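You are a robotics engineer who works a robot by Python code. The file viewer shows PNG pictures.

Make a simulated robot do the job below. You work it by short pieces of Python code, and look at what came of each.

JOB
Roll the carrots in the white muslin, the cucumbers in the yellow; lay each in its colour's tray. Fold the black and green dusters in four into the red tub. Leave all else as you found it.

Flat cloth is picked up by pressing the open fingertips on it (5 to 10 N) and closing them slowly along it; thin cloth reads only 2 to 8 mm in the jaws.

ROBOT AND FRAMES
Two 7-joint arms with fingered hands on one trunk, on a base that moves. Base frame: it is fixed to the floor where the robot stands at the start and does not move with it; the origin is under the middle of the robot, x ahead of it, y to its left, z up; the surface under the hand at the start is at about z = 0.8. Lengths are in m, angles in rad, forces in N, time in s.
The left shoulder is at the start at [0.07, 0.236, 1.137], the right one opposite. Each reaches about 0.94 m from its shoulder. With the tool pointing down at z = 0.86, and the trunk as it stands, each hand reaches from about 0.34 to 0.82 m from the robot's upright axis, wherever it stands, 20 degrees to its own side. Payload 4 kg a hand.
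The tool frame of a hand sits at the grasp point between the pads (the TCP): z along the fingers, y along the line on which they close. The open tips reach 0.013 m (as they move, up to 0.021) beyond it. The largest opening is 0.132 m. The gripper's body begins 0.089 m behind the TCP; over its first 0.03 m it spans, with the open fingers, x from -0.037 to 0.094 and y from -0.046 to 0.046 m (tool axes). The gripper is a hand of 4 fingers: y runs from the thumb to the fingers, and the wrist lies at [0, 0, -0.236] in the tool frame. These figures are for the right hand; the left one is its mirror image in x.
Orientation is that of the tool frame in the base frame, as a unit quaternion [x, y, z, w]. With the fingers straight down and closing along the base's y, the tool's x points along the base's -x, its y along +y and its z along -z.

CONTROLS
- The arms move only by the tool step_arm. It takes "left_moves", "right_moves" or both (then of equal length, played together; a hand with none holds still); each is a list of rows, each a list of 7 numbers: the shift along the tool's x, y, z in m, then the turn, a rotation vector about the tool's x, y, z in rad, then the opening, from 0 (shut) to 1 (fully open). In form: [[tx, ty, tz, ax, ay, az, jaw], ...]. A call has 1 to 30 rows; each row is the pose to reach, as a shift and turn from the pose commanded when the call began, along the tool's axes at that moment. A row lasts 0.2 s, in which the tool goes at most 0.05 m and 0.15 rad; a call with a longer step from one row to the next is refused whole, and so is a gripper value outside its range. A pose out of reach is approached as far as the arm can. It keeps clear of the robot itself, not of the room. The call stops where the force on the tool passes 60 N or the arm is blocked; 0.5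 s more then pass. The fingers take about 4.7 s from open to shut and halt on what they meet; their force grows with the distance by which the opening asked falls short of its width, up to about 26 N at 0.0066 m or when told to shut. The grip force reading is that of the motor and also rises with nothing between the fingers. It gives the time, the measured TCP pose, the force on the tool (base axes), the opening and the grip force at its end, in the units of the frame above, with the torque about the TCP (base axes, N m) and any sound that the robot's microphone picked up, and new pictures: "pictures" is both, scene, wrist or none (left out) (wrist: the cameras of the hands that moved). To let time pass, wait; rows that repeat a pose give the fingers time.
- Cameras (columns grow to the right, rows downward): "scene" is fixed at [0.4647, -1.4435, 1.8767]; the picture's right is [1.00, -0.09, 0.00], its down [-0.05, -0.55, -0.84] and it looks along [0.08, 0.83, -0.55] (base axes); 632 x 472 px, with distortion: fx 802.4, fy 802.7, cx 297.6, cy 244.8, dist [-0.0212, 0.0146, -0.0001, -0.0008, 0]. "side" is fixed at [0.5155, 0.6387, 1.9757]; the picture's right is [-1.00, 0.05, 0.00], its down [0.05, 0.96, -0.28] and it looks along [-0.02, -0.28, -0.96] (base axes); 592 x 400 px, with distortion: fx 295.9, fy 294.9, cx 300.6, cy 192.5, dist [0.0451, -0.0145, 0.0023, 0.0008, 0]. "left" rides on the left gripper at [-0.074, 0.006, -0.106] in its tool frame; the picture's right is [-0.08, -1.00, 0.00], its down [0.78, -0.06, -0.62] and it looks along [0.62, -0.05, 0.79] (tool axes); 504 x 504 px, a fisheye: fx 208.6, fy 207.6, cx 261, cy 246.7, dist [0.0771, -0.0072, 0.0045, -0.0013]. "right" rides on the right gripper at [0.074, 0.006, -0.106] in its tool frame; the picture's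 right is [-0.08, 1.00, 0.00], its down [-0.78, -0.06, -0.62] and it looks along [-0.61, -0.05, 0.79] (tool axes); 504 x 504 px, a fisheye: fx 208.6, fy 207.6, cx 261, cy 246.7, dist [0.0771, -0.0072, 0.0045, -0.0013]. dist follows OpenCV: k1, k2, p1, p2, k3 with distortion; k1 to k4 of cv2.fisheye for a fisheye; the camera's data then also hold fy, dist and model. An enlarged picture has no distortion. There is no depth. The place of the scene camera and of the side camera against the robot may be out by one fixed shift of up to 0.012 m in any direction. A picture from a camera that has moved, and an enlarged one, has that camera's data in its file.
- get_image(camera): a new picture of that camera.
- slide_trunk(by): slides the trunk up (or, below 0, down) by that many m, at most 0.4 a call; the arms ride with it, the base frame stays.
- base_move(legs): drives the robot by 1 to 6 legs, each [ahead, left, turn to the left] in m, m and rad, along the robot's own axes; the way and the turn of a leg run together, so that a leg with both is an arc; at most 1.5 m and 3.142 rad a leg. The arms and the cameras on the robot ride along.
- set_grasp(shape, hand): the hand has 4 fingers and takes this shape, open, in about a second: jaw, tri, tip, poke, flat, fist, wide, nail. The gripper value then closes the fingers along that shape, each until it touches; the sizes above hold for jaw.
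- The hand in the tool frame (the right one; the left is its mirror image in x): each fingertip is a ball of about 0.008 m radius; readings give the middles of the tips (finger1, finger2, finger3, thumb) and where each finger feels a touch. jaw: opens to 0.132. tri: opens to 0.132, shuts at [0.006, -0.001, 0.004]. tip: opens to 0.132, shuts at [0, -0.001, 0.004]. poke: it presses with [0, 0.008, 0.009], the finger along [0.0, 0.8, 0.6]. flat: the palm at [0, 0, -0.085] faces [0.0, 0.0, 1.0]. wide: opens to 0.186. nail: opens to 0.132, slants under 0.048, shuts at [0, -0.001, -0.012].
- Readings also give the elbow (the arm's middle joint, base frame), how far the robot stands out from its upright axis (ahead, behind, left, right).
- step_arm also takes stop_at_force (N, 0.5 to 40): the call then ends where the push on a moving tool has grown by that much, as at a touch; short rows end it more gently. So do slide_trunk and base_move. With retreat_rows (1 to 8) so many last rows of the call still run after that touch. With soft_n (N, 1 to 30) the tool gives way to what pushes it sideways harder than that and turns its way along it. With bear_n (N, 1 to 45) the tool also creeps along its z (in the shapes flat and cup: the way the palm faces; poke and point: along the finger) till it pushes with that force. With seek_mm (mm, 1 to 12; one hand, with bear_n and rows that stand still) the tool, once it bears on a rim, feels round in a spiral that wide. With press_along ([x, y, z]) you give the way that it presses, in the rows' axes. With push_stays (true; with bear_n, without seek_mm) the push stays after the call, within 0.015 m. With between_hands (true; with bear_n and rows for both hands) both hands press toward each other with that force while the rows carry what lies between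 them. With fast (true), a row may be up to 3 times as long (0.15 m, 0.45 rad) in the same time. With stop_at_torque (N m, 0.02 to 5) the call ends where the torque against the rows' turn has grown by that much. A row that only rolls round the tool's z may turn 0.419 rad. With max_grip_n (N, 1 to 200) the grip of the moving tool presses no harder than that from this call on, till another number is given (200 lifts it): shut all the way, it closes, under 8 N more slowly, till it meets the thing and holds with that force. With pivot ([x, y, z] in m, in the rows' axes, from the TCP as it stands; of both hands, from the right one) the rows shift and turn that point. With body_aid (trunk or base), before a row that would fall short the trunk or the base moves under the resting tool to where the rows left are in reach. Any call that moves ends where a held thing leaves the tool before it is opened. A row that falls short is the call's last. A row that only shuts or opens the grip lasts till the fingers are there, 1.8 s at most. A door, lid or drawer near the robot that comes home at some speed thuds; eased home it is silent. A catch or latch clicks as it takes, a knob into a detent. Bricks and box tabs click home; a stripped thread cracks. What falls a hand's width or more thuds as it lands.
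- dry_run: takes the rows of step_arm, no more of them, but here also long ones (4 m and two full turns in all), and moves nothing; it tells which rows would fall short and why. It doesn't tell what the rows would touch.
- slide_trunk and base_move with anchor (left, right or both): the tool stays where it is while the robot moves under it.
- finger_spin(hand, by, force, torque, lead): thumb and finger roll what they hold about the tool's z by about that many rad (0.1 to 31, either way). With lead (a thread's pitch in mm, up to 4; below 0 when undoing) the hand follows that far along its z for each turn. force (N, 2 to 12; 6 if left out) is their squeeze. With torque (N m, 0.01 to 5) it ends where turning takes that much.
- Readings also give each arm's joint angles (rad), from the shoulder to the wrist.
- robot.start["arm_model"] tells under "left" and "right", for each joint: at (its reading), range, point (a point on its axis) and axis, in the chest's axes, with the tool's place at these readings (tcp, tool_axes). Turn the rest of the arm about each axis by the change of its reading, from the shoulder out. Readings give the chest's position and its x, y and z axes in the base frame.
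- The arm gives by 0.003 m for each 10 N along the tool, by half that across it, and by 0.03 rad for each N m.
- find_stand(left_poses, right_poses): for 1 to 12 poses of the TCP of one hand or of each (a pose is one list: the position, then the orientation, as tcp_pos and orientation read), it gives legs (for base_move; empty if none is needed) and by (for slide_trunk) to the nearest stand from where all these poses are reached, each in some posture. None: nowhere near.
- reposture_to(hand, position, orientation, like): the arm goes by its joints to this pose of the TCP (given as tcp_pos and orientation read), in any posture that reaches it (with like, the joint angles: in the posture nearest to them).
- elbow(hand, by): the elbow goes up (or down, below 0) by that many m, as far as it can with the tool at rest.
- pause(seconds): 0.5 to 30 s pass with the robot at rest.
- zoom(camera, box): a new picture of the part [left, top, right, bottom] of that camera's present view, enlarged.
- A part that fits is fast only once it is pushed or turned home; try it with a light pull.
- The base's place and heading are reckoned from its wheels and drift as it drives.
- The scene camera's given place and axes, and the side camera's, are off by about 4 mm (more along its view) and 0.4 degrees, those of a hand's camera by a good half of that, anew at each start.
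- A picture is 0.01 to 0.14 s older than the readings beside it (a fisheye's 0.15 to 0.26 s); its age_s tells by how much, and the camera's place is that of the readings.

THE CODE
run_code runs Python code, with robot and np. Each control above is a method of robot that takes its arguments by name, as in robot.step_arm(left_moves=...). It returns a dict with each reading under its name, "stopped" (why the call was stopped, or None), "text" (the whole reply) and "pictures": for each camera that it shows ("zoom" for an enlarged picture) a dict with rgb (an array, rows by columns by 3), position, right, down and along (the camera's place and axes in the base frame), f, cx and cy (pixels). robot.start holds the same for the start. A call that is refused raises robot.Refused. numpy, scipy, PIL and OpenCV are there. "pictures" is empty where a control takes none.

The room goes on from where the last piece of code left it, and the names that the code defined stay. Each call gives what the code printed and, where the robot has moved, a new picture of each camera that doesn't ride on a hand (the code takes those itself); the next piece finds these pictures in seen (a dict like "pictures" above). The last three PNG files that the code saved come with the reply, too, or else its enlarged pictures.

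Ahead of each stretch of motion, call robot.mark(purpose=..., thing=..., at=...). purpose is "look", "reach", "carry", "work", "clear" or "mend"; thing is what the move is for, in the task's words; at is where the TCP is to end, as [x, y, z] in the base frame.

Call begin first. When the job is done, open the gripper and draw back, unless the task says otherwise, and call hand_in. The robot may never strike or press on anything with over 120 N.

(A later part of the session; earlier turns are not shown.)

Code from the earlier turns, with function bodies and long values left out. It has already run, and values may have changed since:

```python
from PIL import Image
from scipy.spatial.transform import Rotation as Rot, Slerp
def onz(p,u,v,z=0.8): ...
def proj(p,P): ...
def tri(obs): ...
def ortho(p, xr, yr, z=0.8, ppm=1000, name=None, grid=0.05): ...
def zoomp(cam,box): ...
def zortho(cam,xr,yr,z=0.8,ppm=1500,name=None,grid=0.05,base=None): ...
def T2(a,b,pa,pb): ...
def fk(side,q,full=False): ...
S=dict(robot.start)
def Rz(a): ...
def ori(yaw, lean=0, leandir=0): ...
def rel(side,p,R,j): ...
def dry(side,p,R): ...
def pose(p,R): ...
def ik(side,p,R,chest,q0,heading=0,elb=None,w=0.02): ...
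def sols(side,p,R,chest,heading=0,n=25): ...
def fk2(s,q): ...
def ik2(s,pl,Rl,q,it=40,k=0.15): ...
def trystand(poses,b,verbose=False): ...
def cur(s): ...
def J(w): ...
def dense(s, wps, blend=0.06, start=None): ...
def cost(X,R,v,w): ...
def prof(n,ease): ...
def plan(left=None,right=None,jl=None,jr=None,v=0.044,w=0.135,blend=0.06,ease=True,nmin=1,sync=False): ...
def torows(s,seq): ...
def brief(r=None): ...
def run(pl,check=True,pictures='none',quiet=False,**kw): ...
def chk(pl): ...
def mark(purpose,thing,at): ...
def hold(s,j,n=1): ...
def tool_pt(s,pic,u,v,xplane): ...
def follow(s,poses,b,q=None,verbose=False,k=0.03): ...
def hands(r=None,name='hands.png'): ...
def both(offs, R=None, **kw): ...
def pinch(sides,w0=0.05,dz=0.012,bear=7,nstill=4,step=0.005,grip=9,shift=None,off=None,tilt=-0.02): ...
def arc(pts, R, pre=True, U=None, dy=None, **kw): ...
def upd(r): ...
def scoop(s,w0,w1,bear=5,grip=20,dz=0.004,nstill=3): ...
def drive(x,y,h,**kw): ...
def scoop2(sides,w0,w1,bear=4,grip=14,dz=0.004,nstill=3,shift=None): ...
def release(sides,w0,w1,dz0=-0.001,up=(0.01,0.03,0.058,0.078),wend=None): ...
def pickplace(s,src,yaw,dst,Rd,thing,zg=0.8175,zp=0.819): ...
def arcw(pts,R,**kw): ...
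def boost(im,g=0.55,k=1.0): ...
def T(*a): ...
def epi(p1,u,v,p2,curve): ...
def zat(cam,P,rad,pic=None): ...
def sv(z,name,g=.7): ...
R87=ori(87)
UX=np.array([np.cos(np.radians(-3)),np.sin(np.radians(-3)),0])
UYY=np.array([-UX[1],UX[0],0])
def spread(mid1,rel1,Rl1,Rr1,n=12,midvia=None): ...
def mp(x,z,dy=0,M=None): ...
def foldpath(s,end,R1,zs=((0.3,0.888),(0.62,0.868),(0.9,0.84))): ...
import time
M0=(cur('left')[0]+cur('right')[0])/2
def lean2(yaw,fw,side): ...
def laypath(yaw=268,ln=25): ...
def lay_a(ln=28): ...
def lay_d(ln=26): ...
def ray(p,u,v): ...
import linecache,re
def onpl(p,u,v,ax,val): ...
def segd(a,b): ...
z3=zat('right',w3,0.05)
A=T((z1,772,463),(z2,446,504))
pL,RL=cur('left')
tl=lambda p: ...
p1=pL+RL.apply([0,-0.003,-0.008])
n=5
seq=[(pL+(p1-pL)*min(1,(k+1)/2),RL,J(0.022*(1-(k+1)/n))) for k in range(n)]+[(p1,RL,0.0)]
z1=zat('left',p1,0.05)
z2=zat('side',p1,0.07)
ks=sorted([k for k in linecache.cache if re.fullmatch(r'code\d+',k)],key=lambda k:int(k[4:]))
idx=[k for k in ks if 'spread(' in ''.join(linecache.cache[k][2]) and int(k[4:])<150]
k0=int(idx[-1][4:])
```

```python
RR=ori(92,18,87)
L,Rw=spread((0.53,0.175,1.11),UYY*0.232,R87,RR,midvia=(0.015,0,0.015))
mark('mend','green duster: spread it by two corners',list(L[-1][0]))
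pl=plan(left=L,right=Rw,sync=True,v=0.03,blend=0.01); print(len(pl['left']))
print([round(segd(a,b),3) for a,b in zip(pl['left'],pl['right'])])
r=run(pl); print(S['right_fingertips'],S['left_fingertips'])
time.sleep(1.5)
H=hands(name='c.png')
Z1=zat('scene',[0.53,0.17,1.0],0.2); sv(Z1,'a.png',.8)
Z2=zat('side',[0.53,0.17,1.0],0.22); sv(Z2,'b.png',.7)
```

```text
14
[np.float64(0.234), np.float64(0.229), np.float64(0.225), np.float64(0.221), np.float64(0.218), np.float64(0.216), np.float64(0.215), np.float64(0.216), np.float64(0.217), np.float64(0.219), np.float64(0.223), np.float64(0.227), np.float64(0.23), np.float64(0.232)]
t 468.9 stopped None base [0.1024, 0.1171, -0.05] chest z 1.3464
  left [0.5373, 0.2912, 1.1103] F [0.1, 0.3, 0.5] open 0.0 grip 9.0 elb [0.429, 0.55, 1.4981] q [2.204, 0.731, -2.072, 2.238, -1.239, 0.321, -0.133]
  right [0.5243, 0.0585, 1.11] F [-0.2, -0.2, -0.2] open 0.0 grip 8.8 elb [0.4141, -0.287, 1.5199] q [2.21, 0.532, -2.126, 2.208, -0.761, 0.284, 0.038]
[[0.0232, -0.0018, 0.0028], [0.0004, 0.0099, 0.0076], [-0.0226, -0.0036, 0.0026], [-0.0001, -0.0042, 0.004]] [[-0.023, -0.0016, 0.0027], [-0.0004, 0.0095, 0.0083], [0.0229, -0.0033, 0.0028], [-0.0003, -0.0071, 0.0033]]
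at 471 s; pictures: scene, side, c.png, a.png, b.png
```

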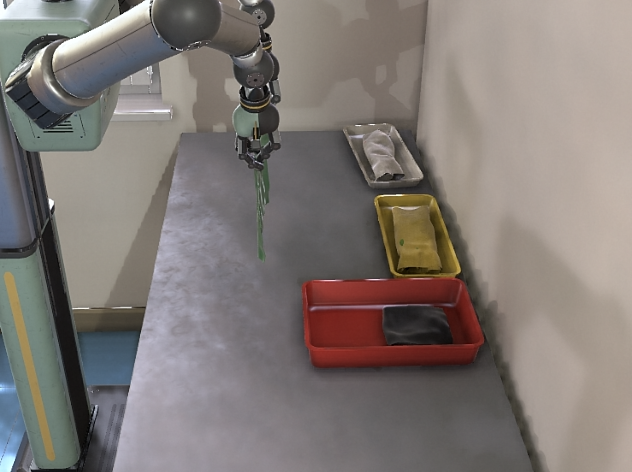

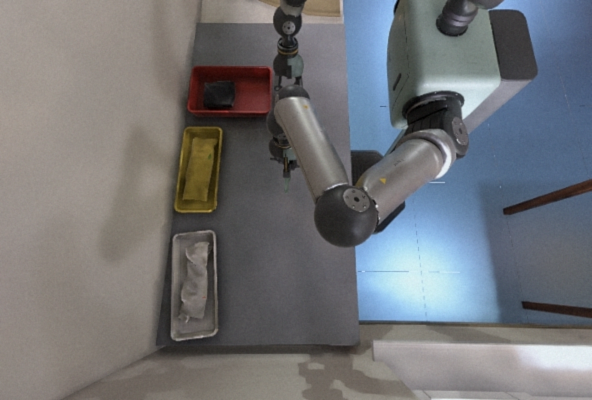

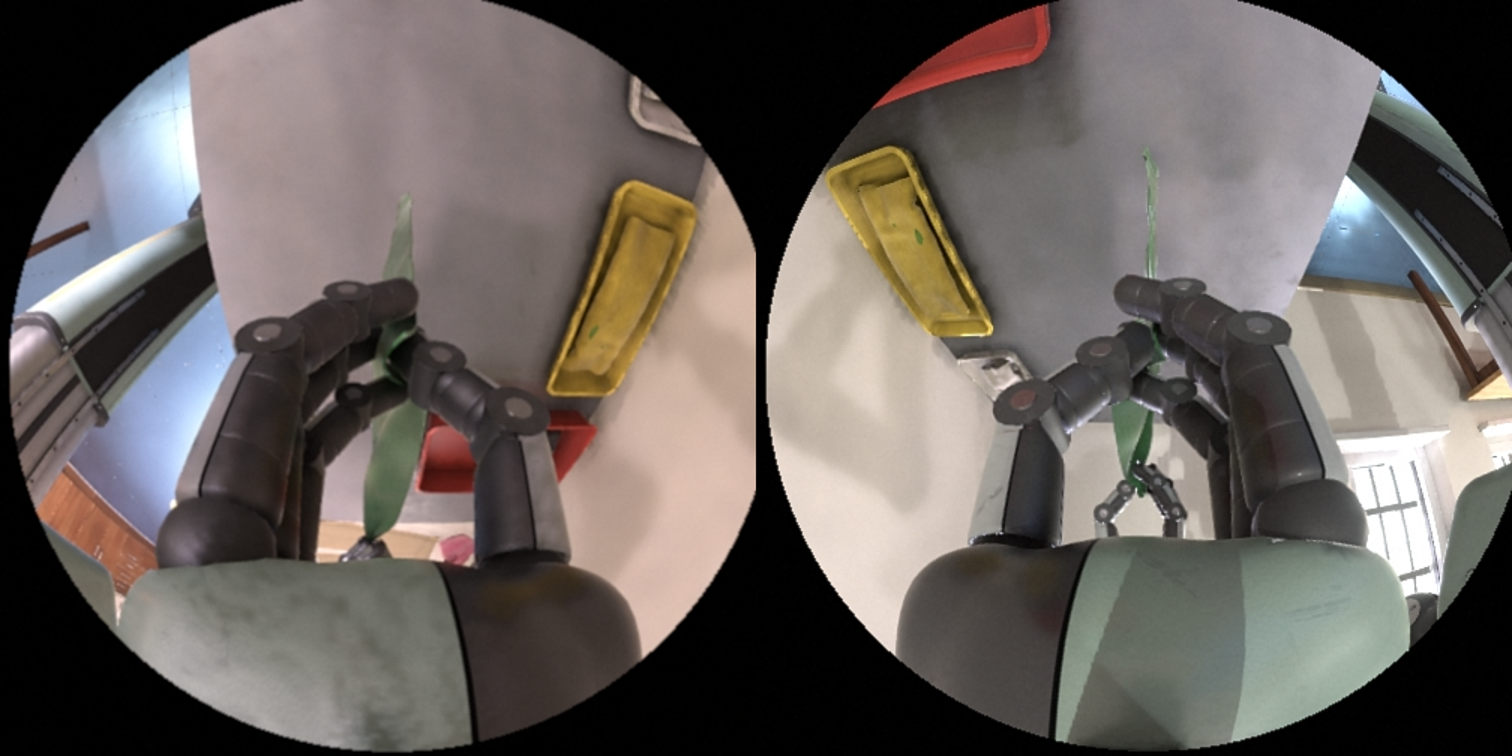

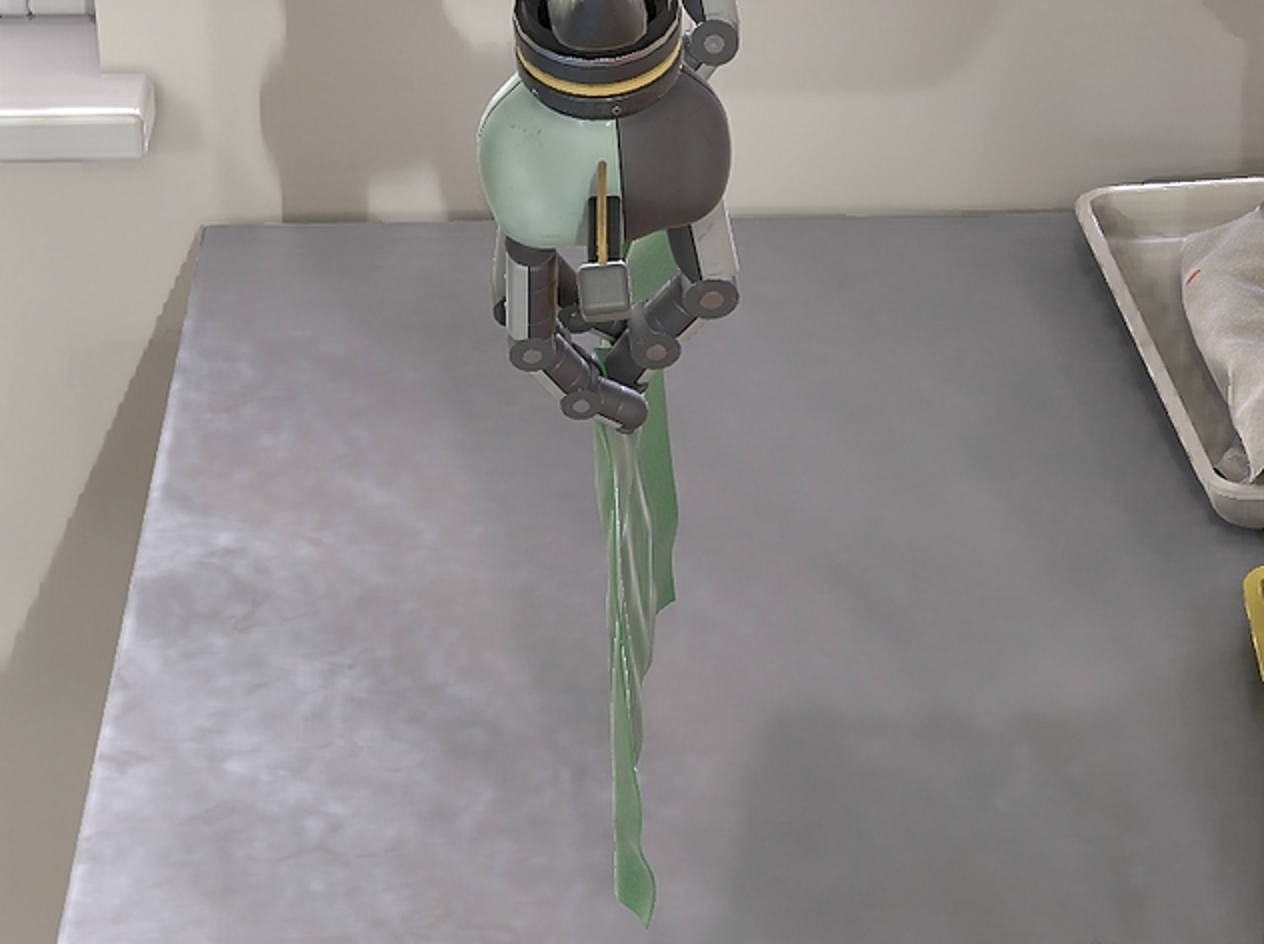

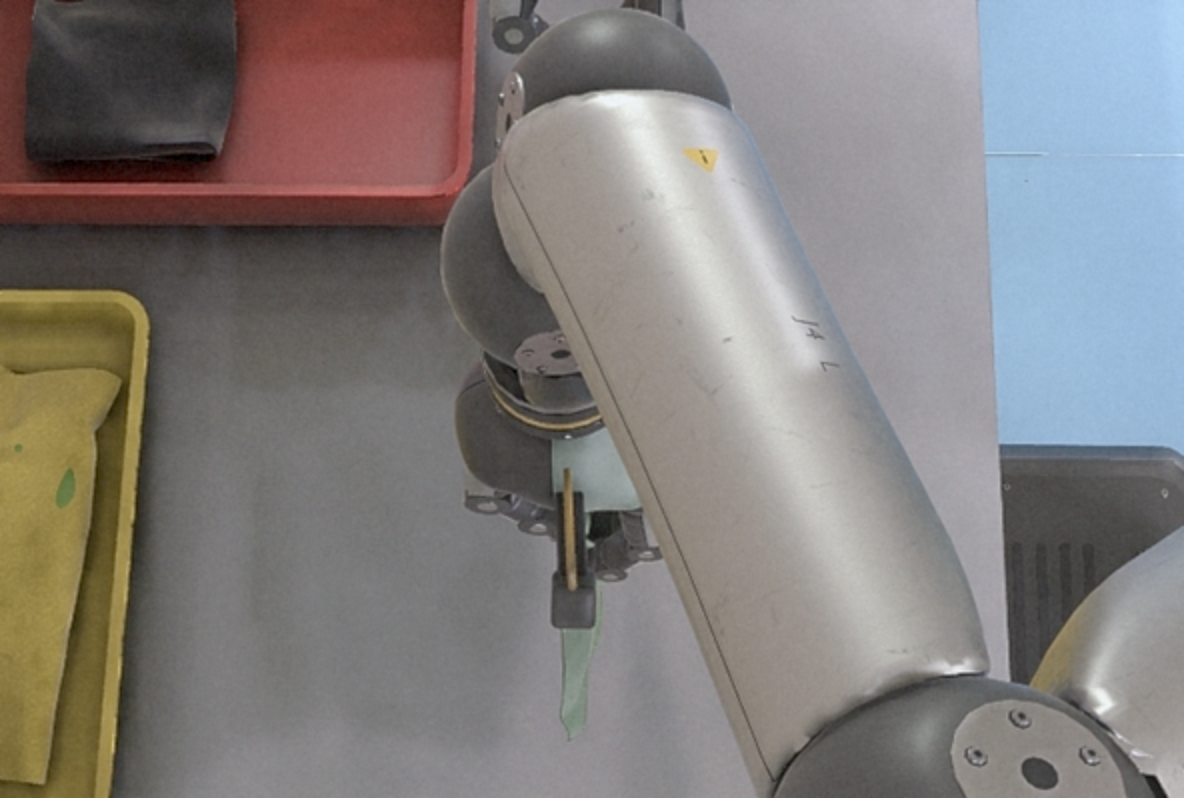

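```python
cr=tri([(Z1,648/2,928/2),(H['right'],390/1.5,150/1.5)]); cl=tri([(Z1,676/2,600/2),(H['left'],405/1.5,194/1.5),(Z2,285,370)])
print(cr,cl,np.linalg.norm(cr[0]-cl[0]))
Z3=zat('left',cur('left')[0],0.04); Z4=zat('right',cur('right')[0],0.04)
Image.fromarray(boost(np.hstack([Z3['rgb'],Z4['rgb']]),.6)).resize((1764,882),Image.BICUBIC).save('a.png')
```

```text
(array([0.527, 0.061, 0.842]), [0.0009663764557863498, 0.0009663764557861622]) (array([0.554, 0.32 , 0.85 ]), [0.00028557982666069785, 0.003192436401131971, 0.0031708191431675053]) 0.2610541758274819
at 471 s; pictures: a.png
```

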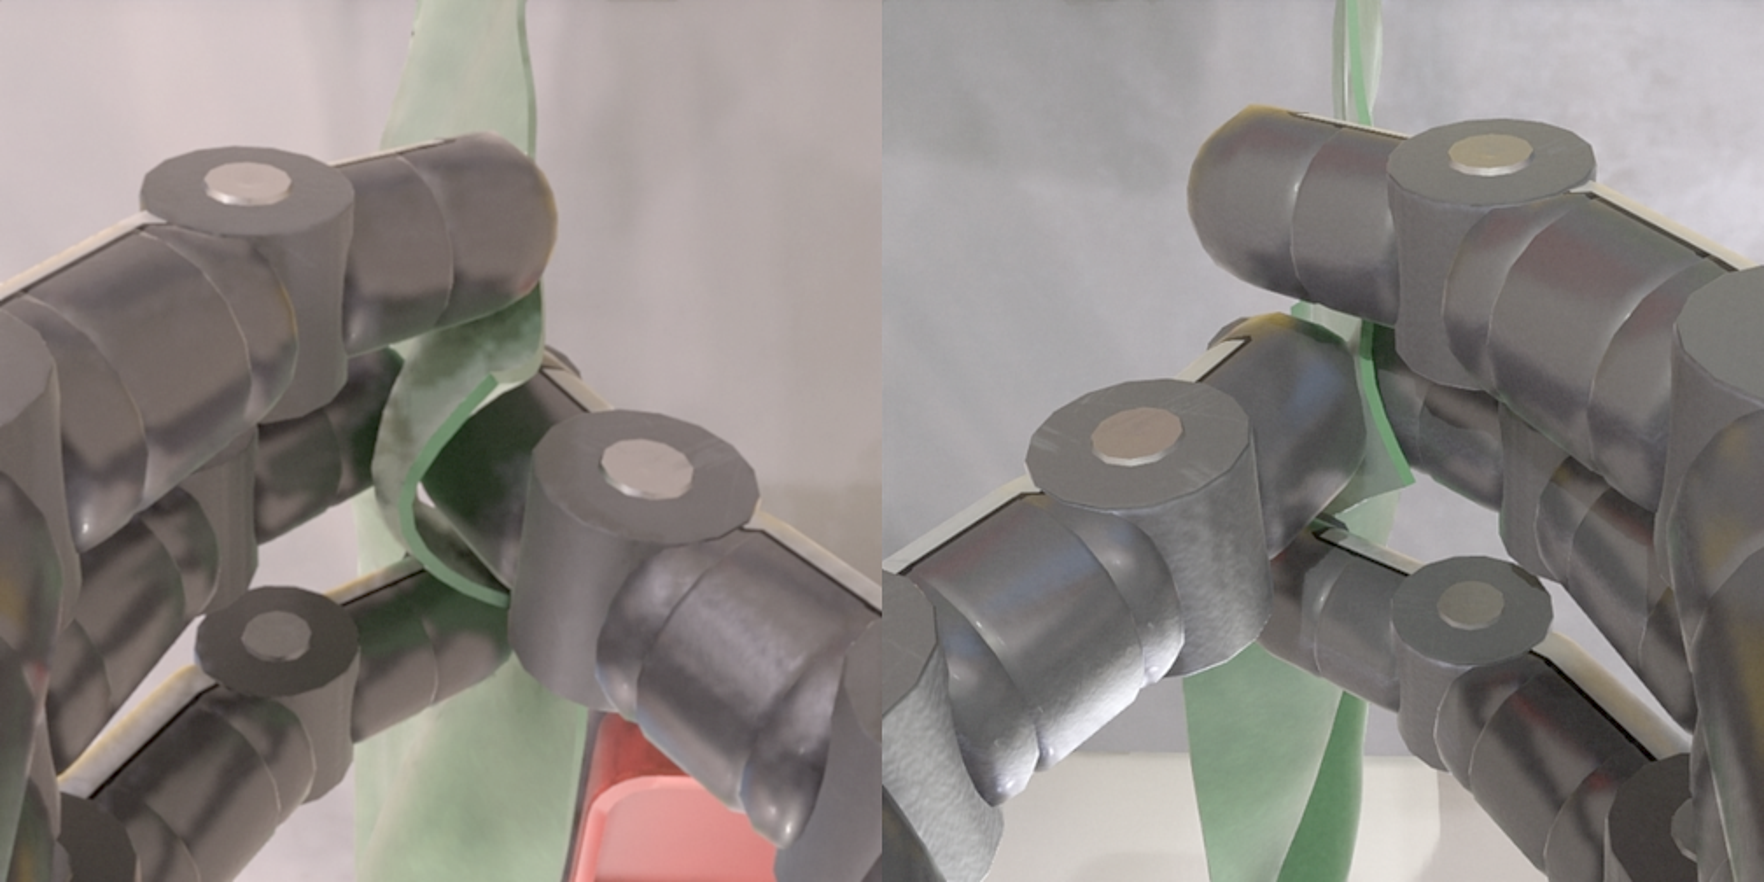

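```python
M0=(cur('left')[0]+cur('right')[0])/2
pts=[(0.518,1.065),(0.533,1.035),(0.62,0.975),(0.70,0.912),(0.742,0.885)]
L=[(np.array(mp(x,z-0.003))+UYY*0.118,R87) for (x,z) in pts]
Rw=[(np.array(mp(x,z+0.003))-UYY*0.118,RR) for (x,z) in pts]
mark('mend','green duster: lay out its lower half',list(mp(*pts[-1])))
pl=plan(left=L,right=Rw,sync=True,v=0.026,w=0.12,blend=0.03); print(len(pl['left']))
r=run(pl,pictures='wrist')
H=hands(r,name='c.png')
Z1=zat('scene',[0.63,0.15,0.83],0.16); sv(Z1,'a.png',.8)
a=ortho(H['left'],(0.45,0.80),(0.15,0.40),0.802,1800); b=ortho(H['right'],(0.45,0.80),(-0.08,0.15),0.802,1800)
Image.fromarray(boost(np.hstack([a,b]),.8)).save('b.png')
```

```text
15
t 474.2 stopped None base [0.1024, 0.1171, -0.05] chest z 1.3471
  left [0.7489, 0.2813, 0.8817] F [-0.2, 0.6, 0.4] open 0.0 grip 9.2 elb [0.5279, 0.4159, 1.33] q [1.573, 0.316, -2.173, 1.105, -1.021, 0.257, -0.71]
  right [0.7353, 0.0468, 0.8874] F [-0.4, -0.3, -0.4] open 0.0 grip 9.2 elb [0.505, -0.1821, 1.3291] q [1.571, 0.199, -2.201, 1.119, -0.703, 0.417, -0.571]
at 474 s; pictures: scene, side, c.png, a.png, b.png
```

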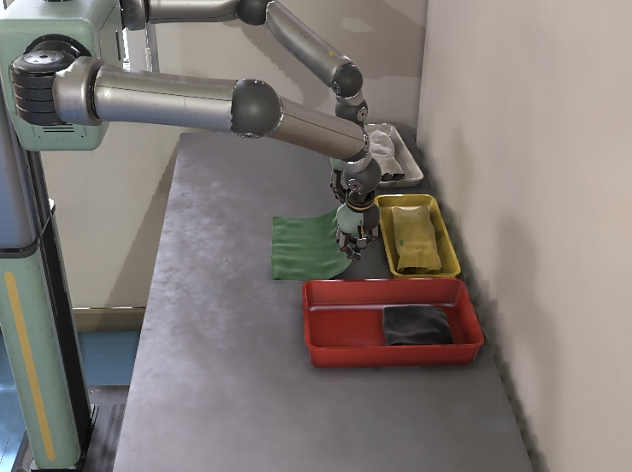

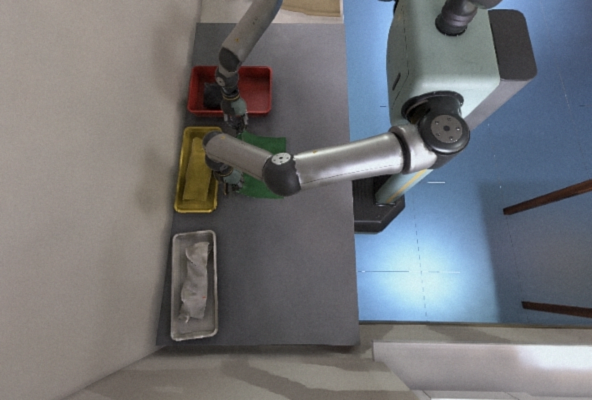

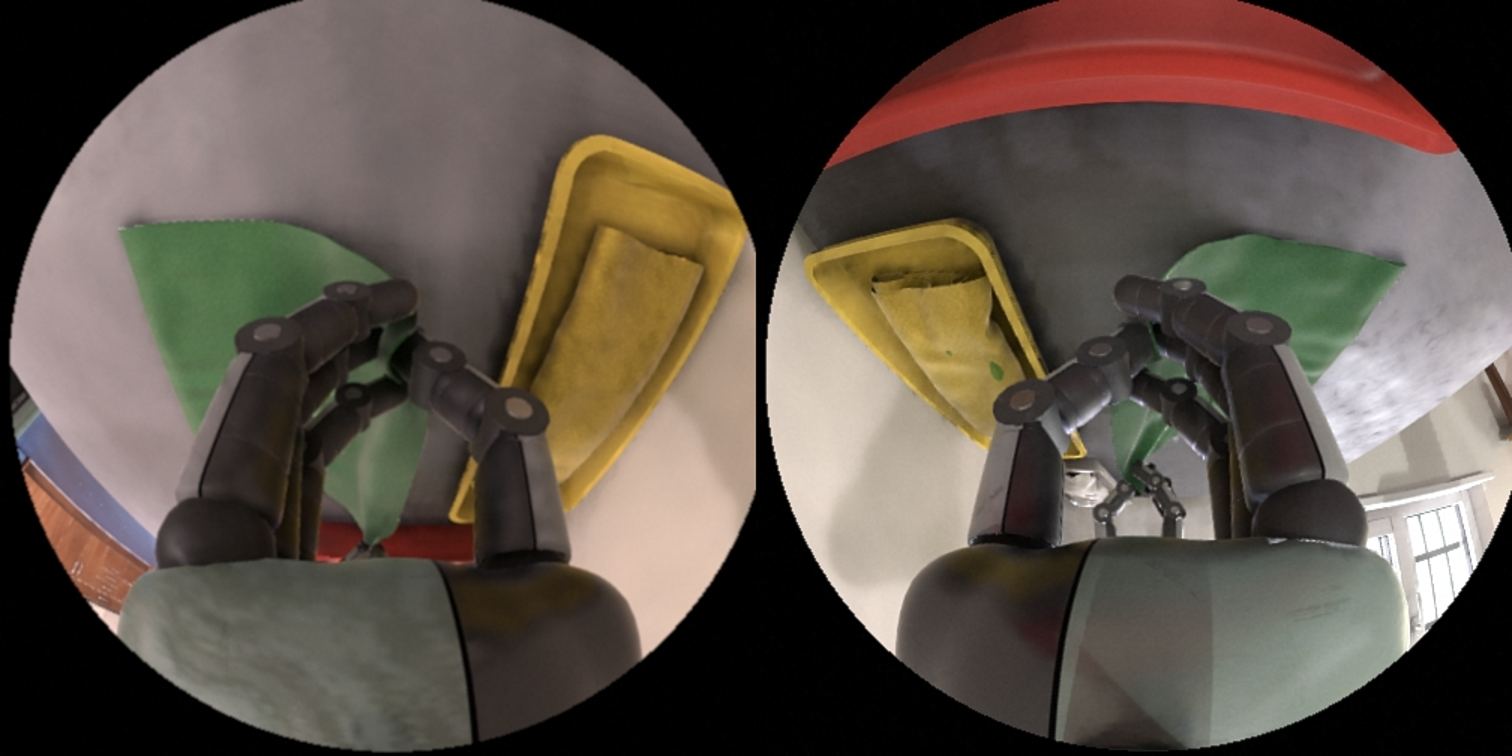

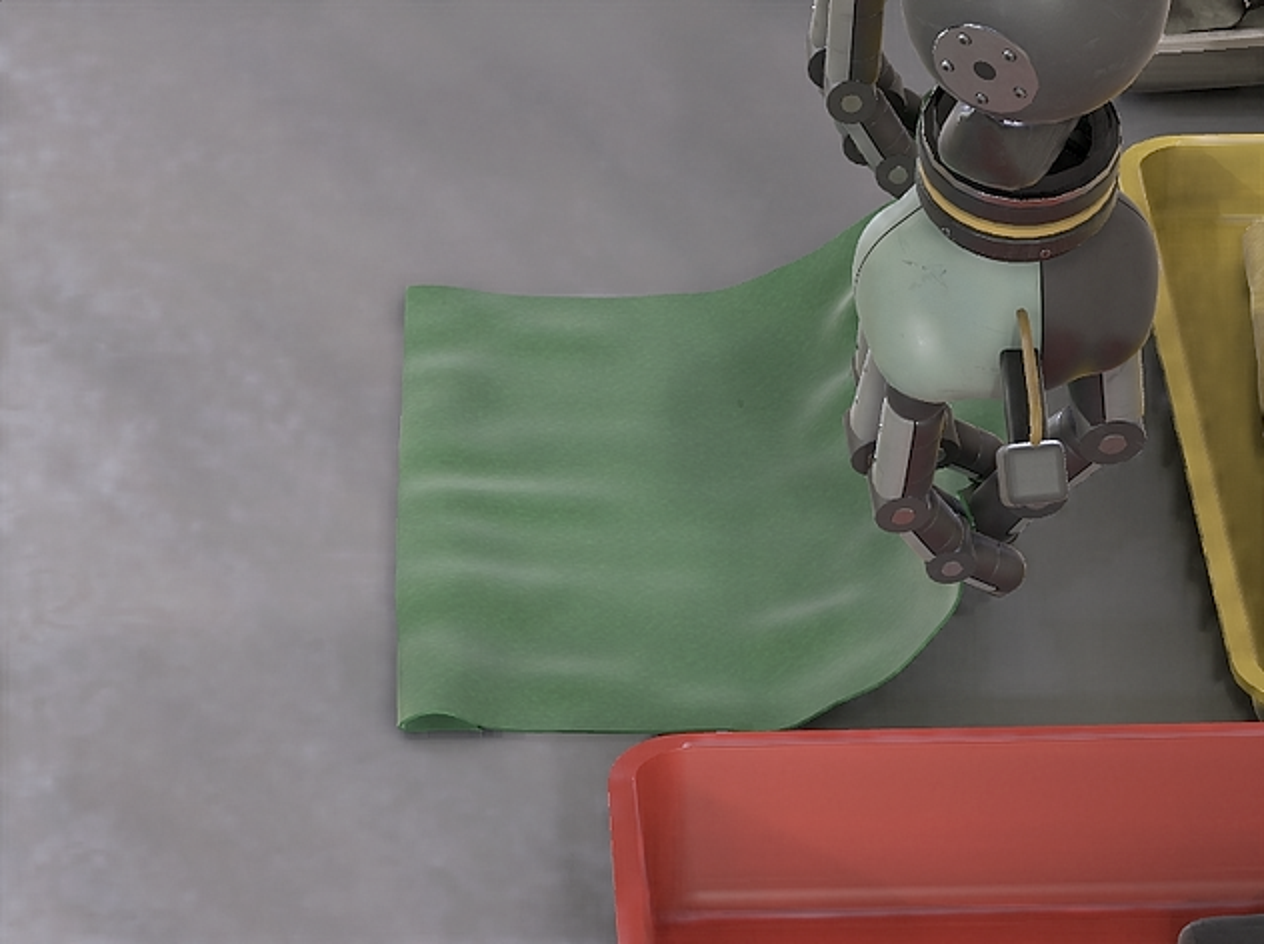

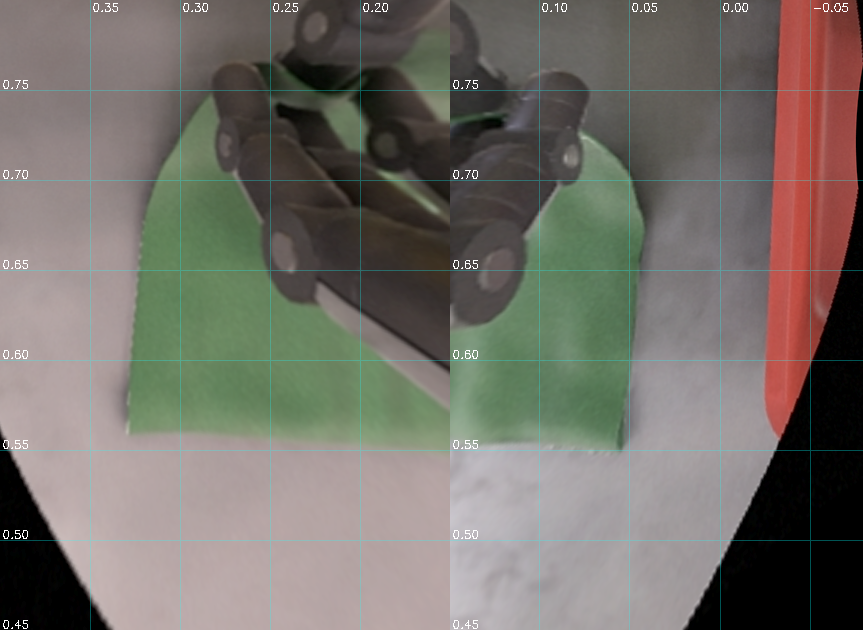

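```python
RLg=ori(88,22,-2); RRg=Rot.from_rotvec([np.radians(10),0,0])*ori(92,22,-2)
mark('mend','green duster: first fold',[0.582,0.188,0.827])
zs=((0.3,0.888),(0.62,0.872),(0.9,0.843))
pl=plan(left=foldpath('left',(0.588,0.307,0.827),RLg,zs),right=foldpath('right',(0.574,0.068,0.828),RRg,zs),sync=True,v=0.022,blend=0.04); print(len(pl['left']))
r=run(pl,pictures='wrist')
H=hands(r,name='c.png')
Z1=zat('scene',[0.62,0.07,0.82],0.07); sv(Z1,'a.png',.8)
Z3=zat('left',cur('left')[0]+[0.02,0.01,-0.02],0.075); Z4=zat('right',cur('right')[0]+[0.02,-0.01,-0.02],0.075)
Image.fromarray(boost(np.hstack([Z3['rgb'],Z4['rgb']]),.7)).resize((1764,882),Image.BICUBIC).save('b.png')
a=ortho(H['left'],(0.50,0.74),(0.19,0.38),0.805,2500); b=ortho(H['right'],(0.50,0.74),(0.0,0.19),0.805,2500)
Image.fromarray(boost(np.hstack([a,b]),.7)).save('c.png')
```

```text
10
t 477.2 stopped None base [0.1024, 0.1171, -0.05] chest z 1.3471
  left [0.5872, 0.3076, 0.827] F [-0.3, 0.6, 0.6] open 0.0 grip 9.2 elb [0.457, 0.5599, 1.2811] q [1.384, 0.77, -2.143, 1.979, -0.744, -0.728, -0.543]
  right [0.5741, 0.0691, 0.8278] F [-0.1, -0.1, -0.1] open 0.0 grip 9.1 elb [0.492, -0.2151, 1.286] q [1.443, 0.297, -2.21, 1.852, -0.698, -0.648, -0.232]
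at 477 s; pictures: scene, side, a.png, b.png, c.png
```

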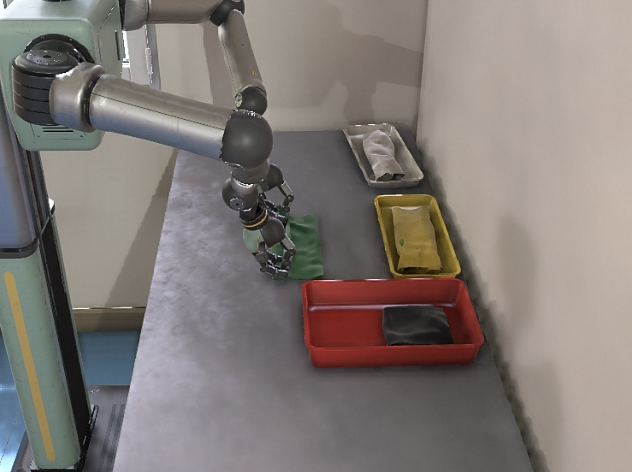

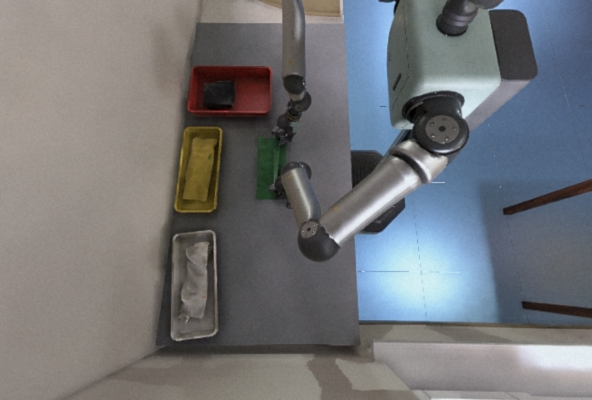

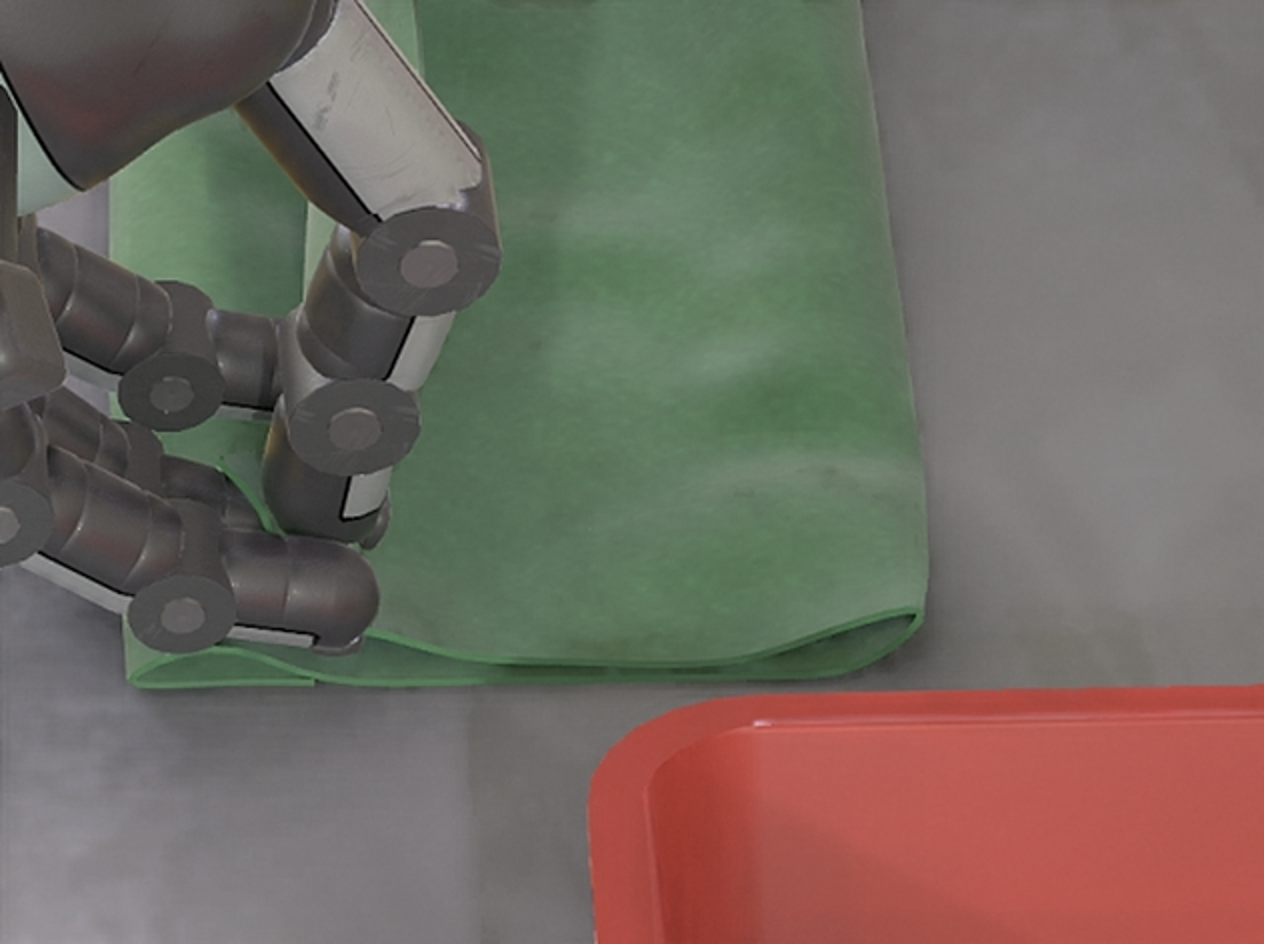

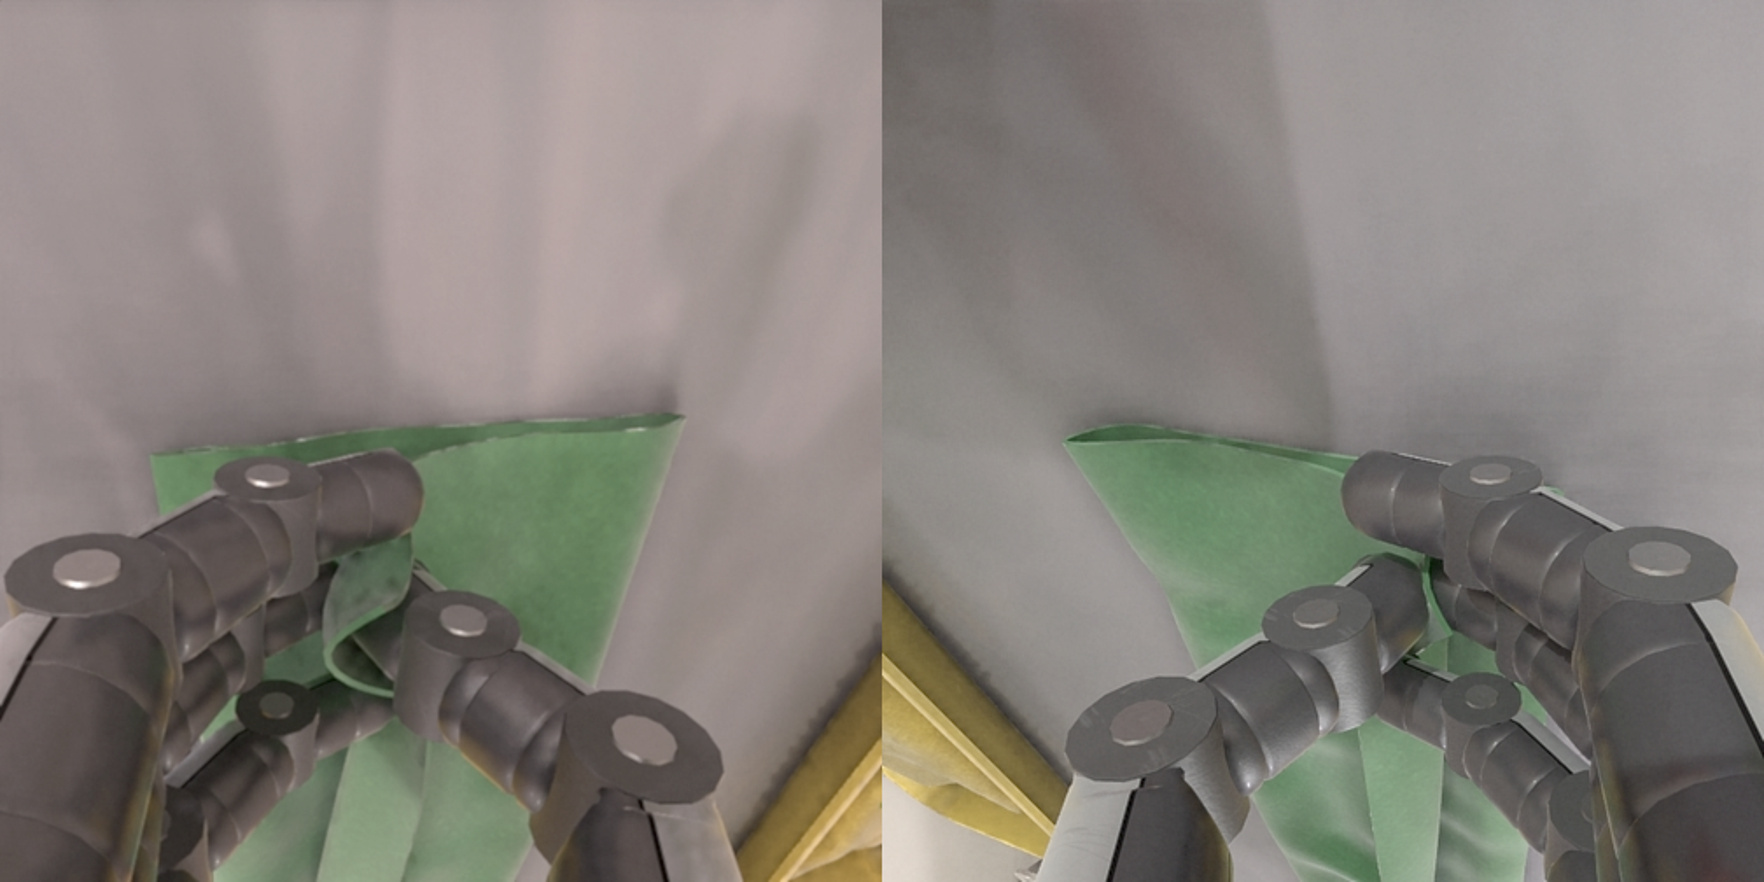

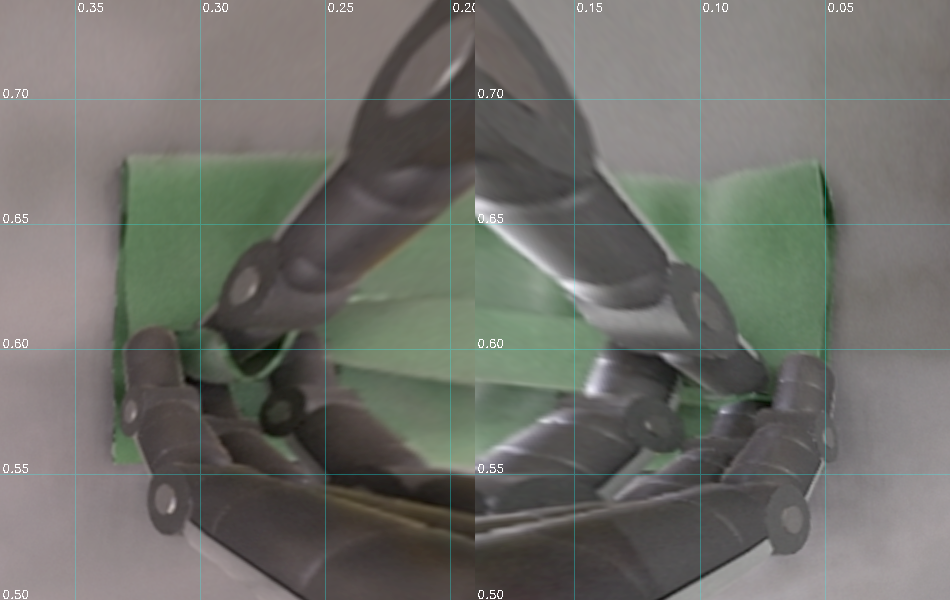

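```python
RLf=ori(87,8,-3); RRf=Rot.from_rotvec([np.radians(14),0,0])*ori(90,8,-3)
ML=np.array([0.587,0.3076,0]); MR=np.array([0.574,0.069,0]); ud=np.array([np.cos(np.radians(-4)),np.sin(np.radians(-4)),0])
pts=[(0.03,0.868),(0.11,0.905),(0.205,0.925)]
Rs=[0.25,0.7,1.0]
slL=Slerp([0,1],Rot.concatenate([cur('left')[1],RLf])); slR=Slerp([0,1],Rot.concatenate([cur('right')[1],RRf]))
L=[(ML+ud*d+[0,0,z-0.002],slL(f)) for (d,z),f in zip(pts,Rs)]; Rw=[(MR+ud*d+[0,0,z+0.003],slR(f)) for (d,z),f in zip(pts,Rs)]
mark('mend','green duster: draw out the tucked edge',list((L[-1][0]+Rw[-1][0])/2))
pl=plan(left=L,right=Rw,sync=True,v=0.026,blend=0.04); print(len(pl['left']))
r=run(pl,pictures='wrist')
H=hands(r,name='c.png')
Z1=zat('scene',[0.63,0.07,0.82],0.07); sv(Z1,'a.png',.8)
a=ortho(H['left'],(0.50,0.85),(0.15,0.40),0.802,1800); b=ortho(H['right'],(0.50,0.85),(-0.08,0.15),0.802,1800)
Image.fromarray(boost(np.hstack([a,b]),.8)).save('b.png')
```

```text
11
t 480.7 stopped None base [0.1024, 0.1171, -0.05] chest z 1.3466
  left [0.7918, 0.2929, 0.923] F [-0.2, 0.6, 0.4] open 0.0 grip 8.9 elb [0.521, 0.4471, 1.336] q [1.576, 0.414, -1.995, 1.14, -1.072, 0.075, -0.801]
  right [0.7797, 0.0541, 0.9285] F [-0.4, -0.1, -0.3] open 0.0 grip 9.1 elb [0.507, -0.1671, 1.3408] q [1.597, 0.162, -2.087, 1.068, -0.84, 0.281, -0.569]
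at 481 s; pictures: scene, side, c.png, a.png, b.png
```

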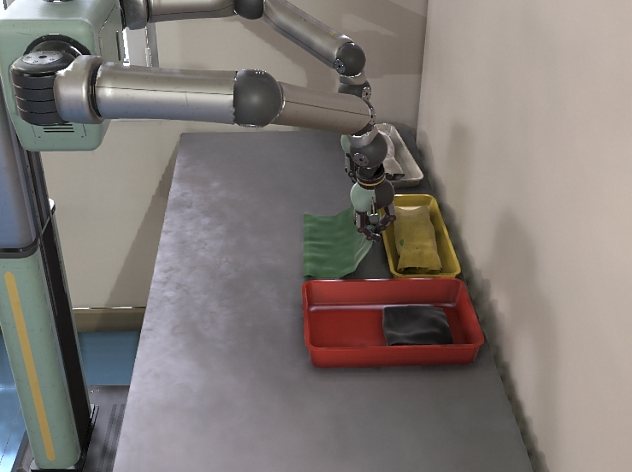

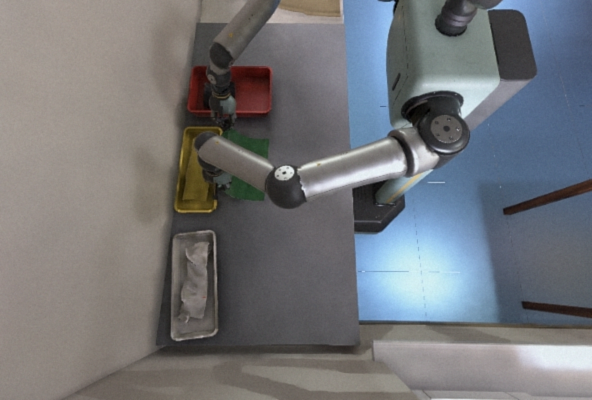

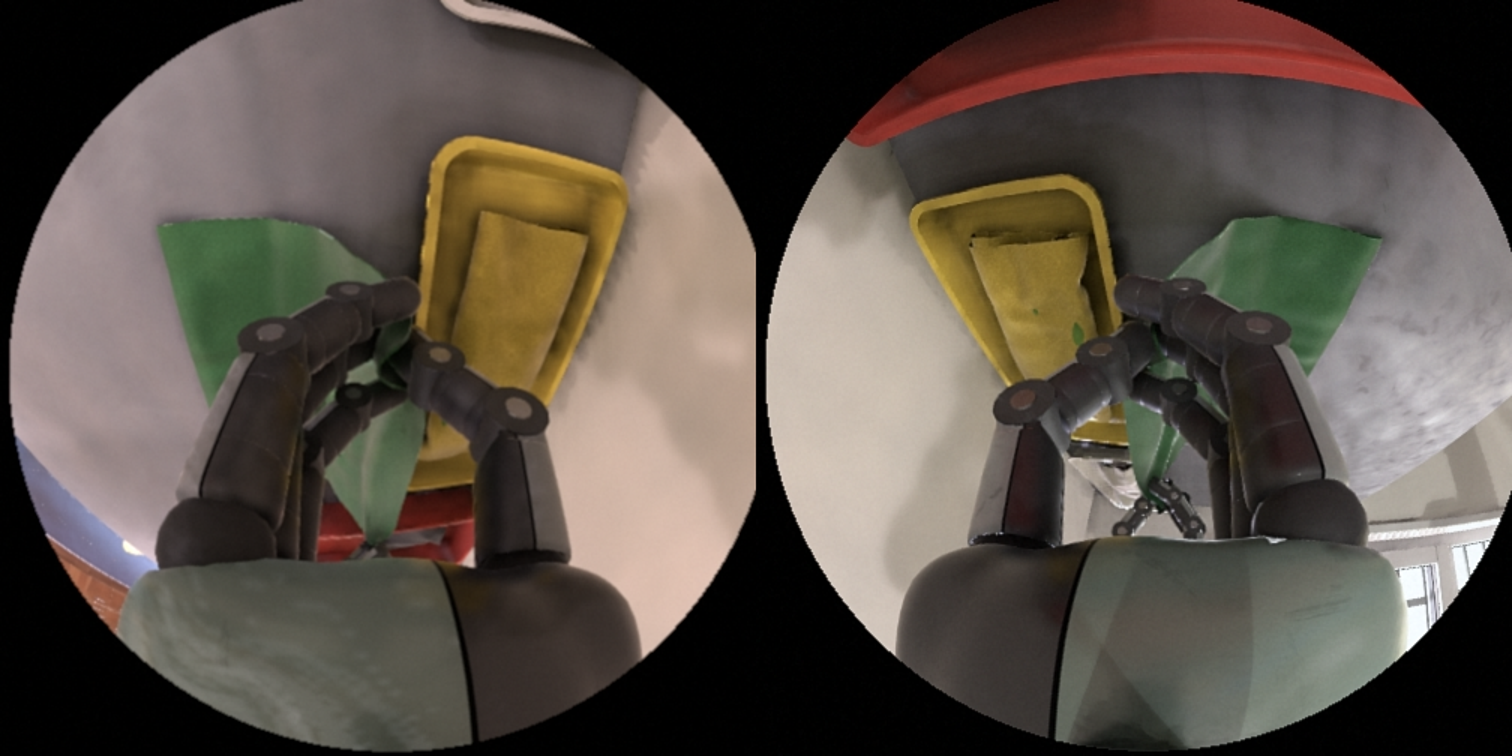

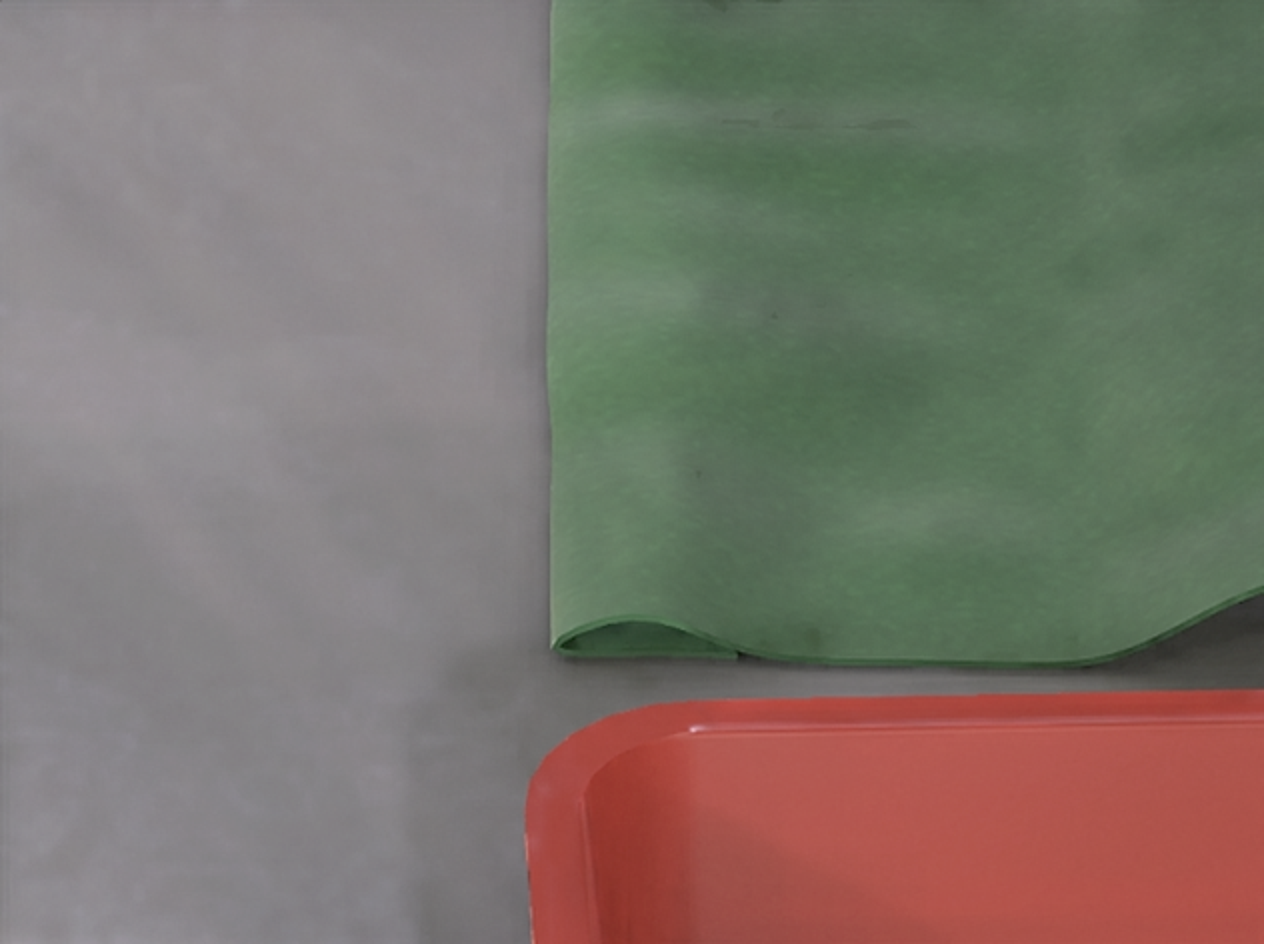

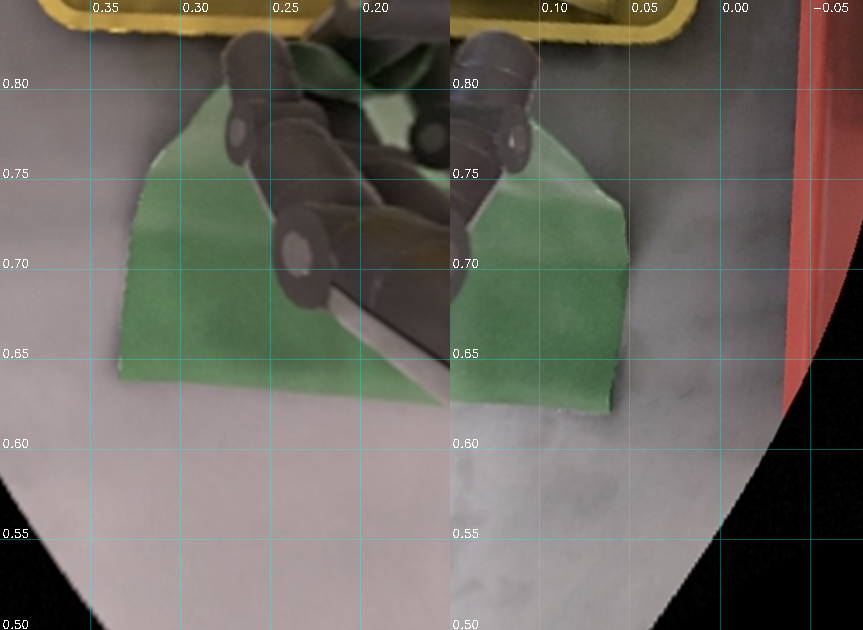

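```python
M0=np.array([0.53,0.183,1.1])
pts=[(0.71,1.01),(0.64,1.09),(0.57,1.105),(0.508,1.095)]
RLs=[ori(87,4,-3),R87,R87,R87]; RRs=[Rot.from_rotvec([np.radians(16),0,0])*ori(91,4,-3),RR,RR,RR]
L=[(np.array(mp(x,z-0.003))+UYY*0.119,R) for (x,z),R in zip(pts,RLs)]
Rw=[(np.array(mp(x,z+0.003))-UYY*0.119,R) for (x,z),R in zip(pts,RRs)]
mark('mend','green duster: lift it to drop the tucked edge',list(mp(*pts[-1])))
pl=plan(left=L,right=Rw,sync=True,v=0.026,blend=0.05); print(len(pl['left']))
r=run(pl)
time.sleep(1.5)
H=hands(name='c.png')
Z1=zat('scene',[0.52,0.15,0.95],0.2); sv(Z1,'a.png',.8)
Z2=zat('side',[0.52,0.28,0.88],0.12); sv(Z2,'b.png',.7)
```

```text
15
t 484.5 stopped None base [0.1024, 0.1171, -0.05] chest z 1.3463
  left [0.5136, 0.3017, 1.092] F [0.2, 0.5, 0.2] open 0.0 grip 8.8 elb [0.427, 0.564, 1.4807] q [2.154, 0.784, -2.049, 2.328, -1.264, 0.251, -0.084]
  right [0.5005, 0.0644, 1.0973] F [-0.2, 0.1, -0.2] open 0.0 grip 9.2 elb [0.4381, -0.309, 1.444] q [1.922, 0.611, -1.794, 2.262, -1.058, 0.168, 0.044]
at 486 s; pictures: scene, side, c.png, a.png, b.png
```

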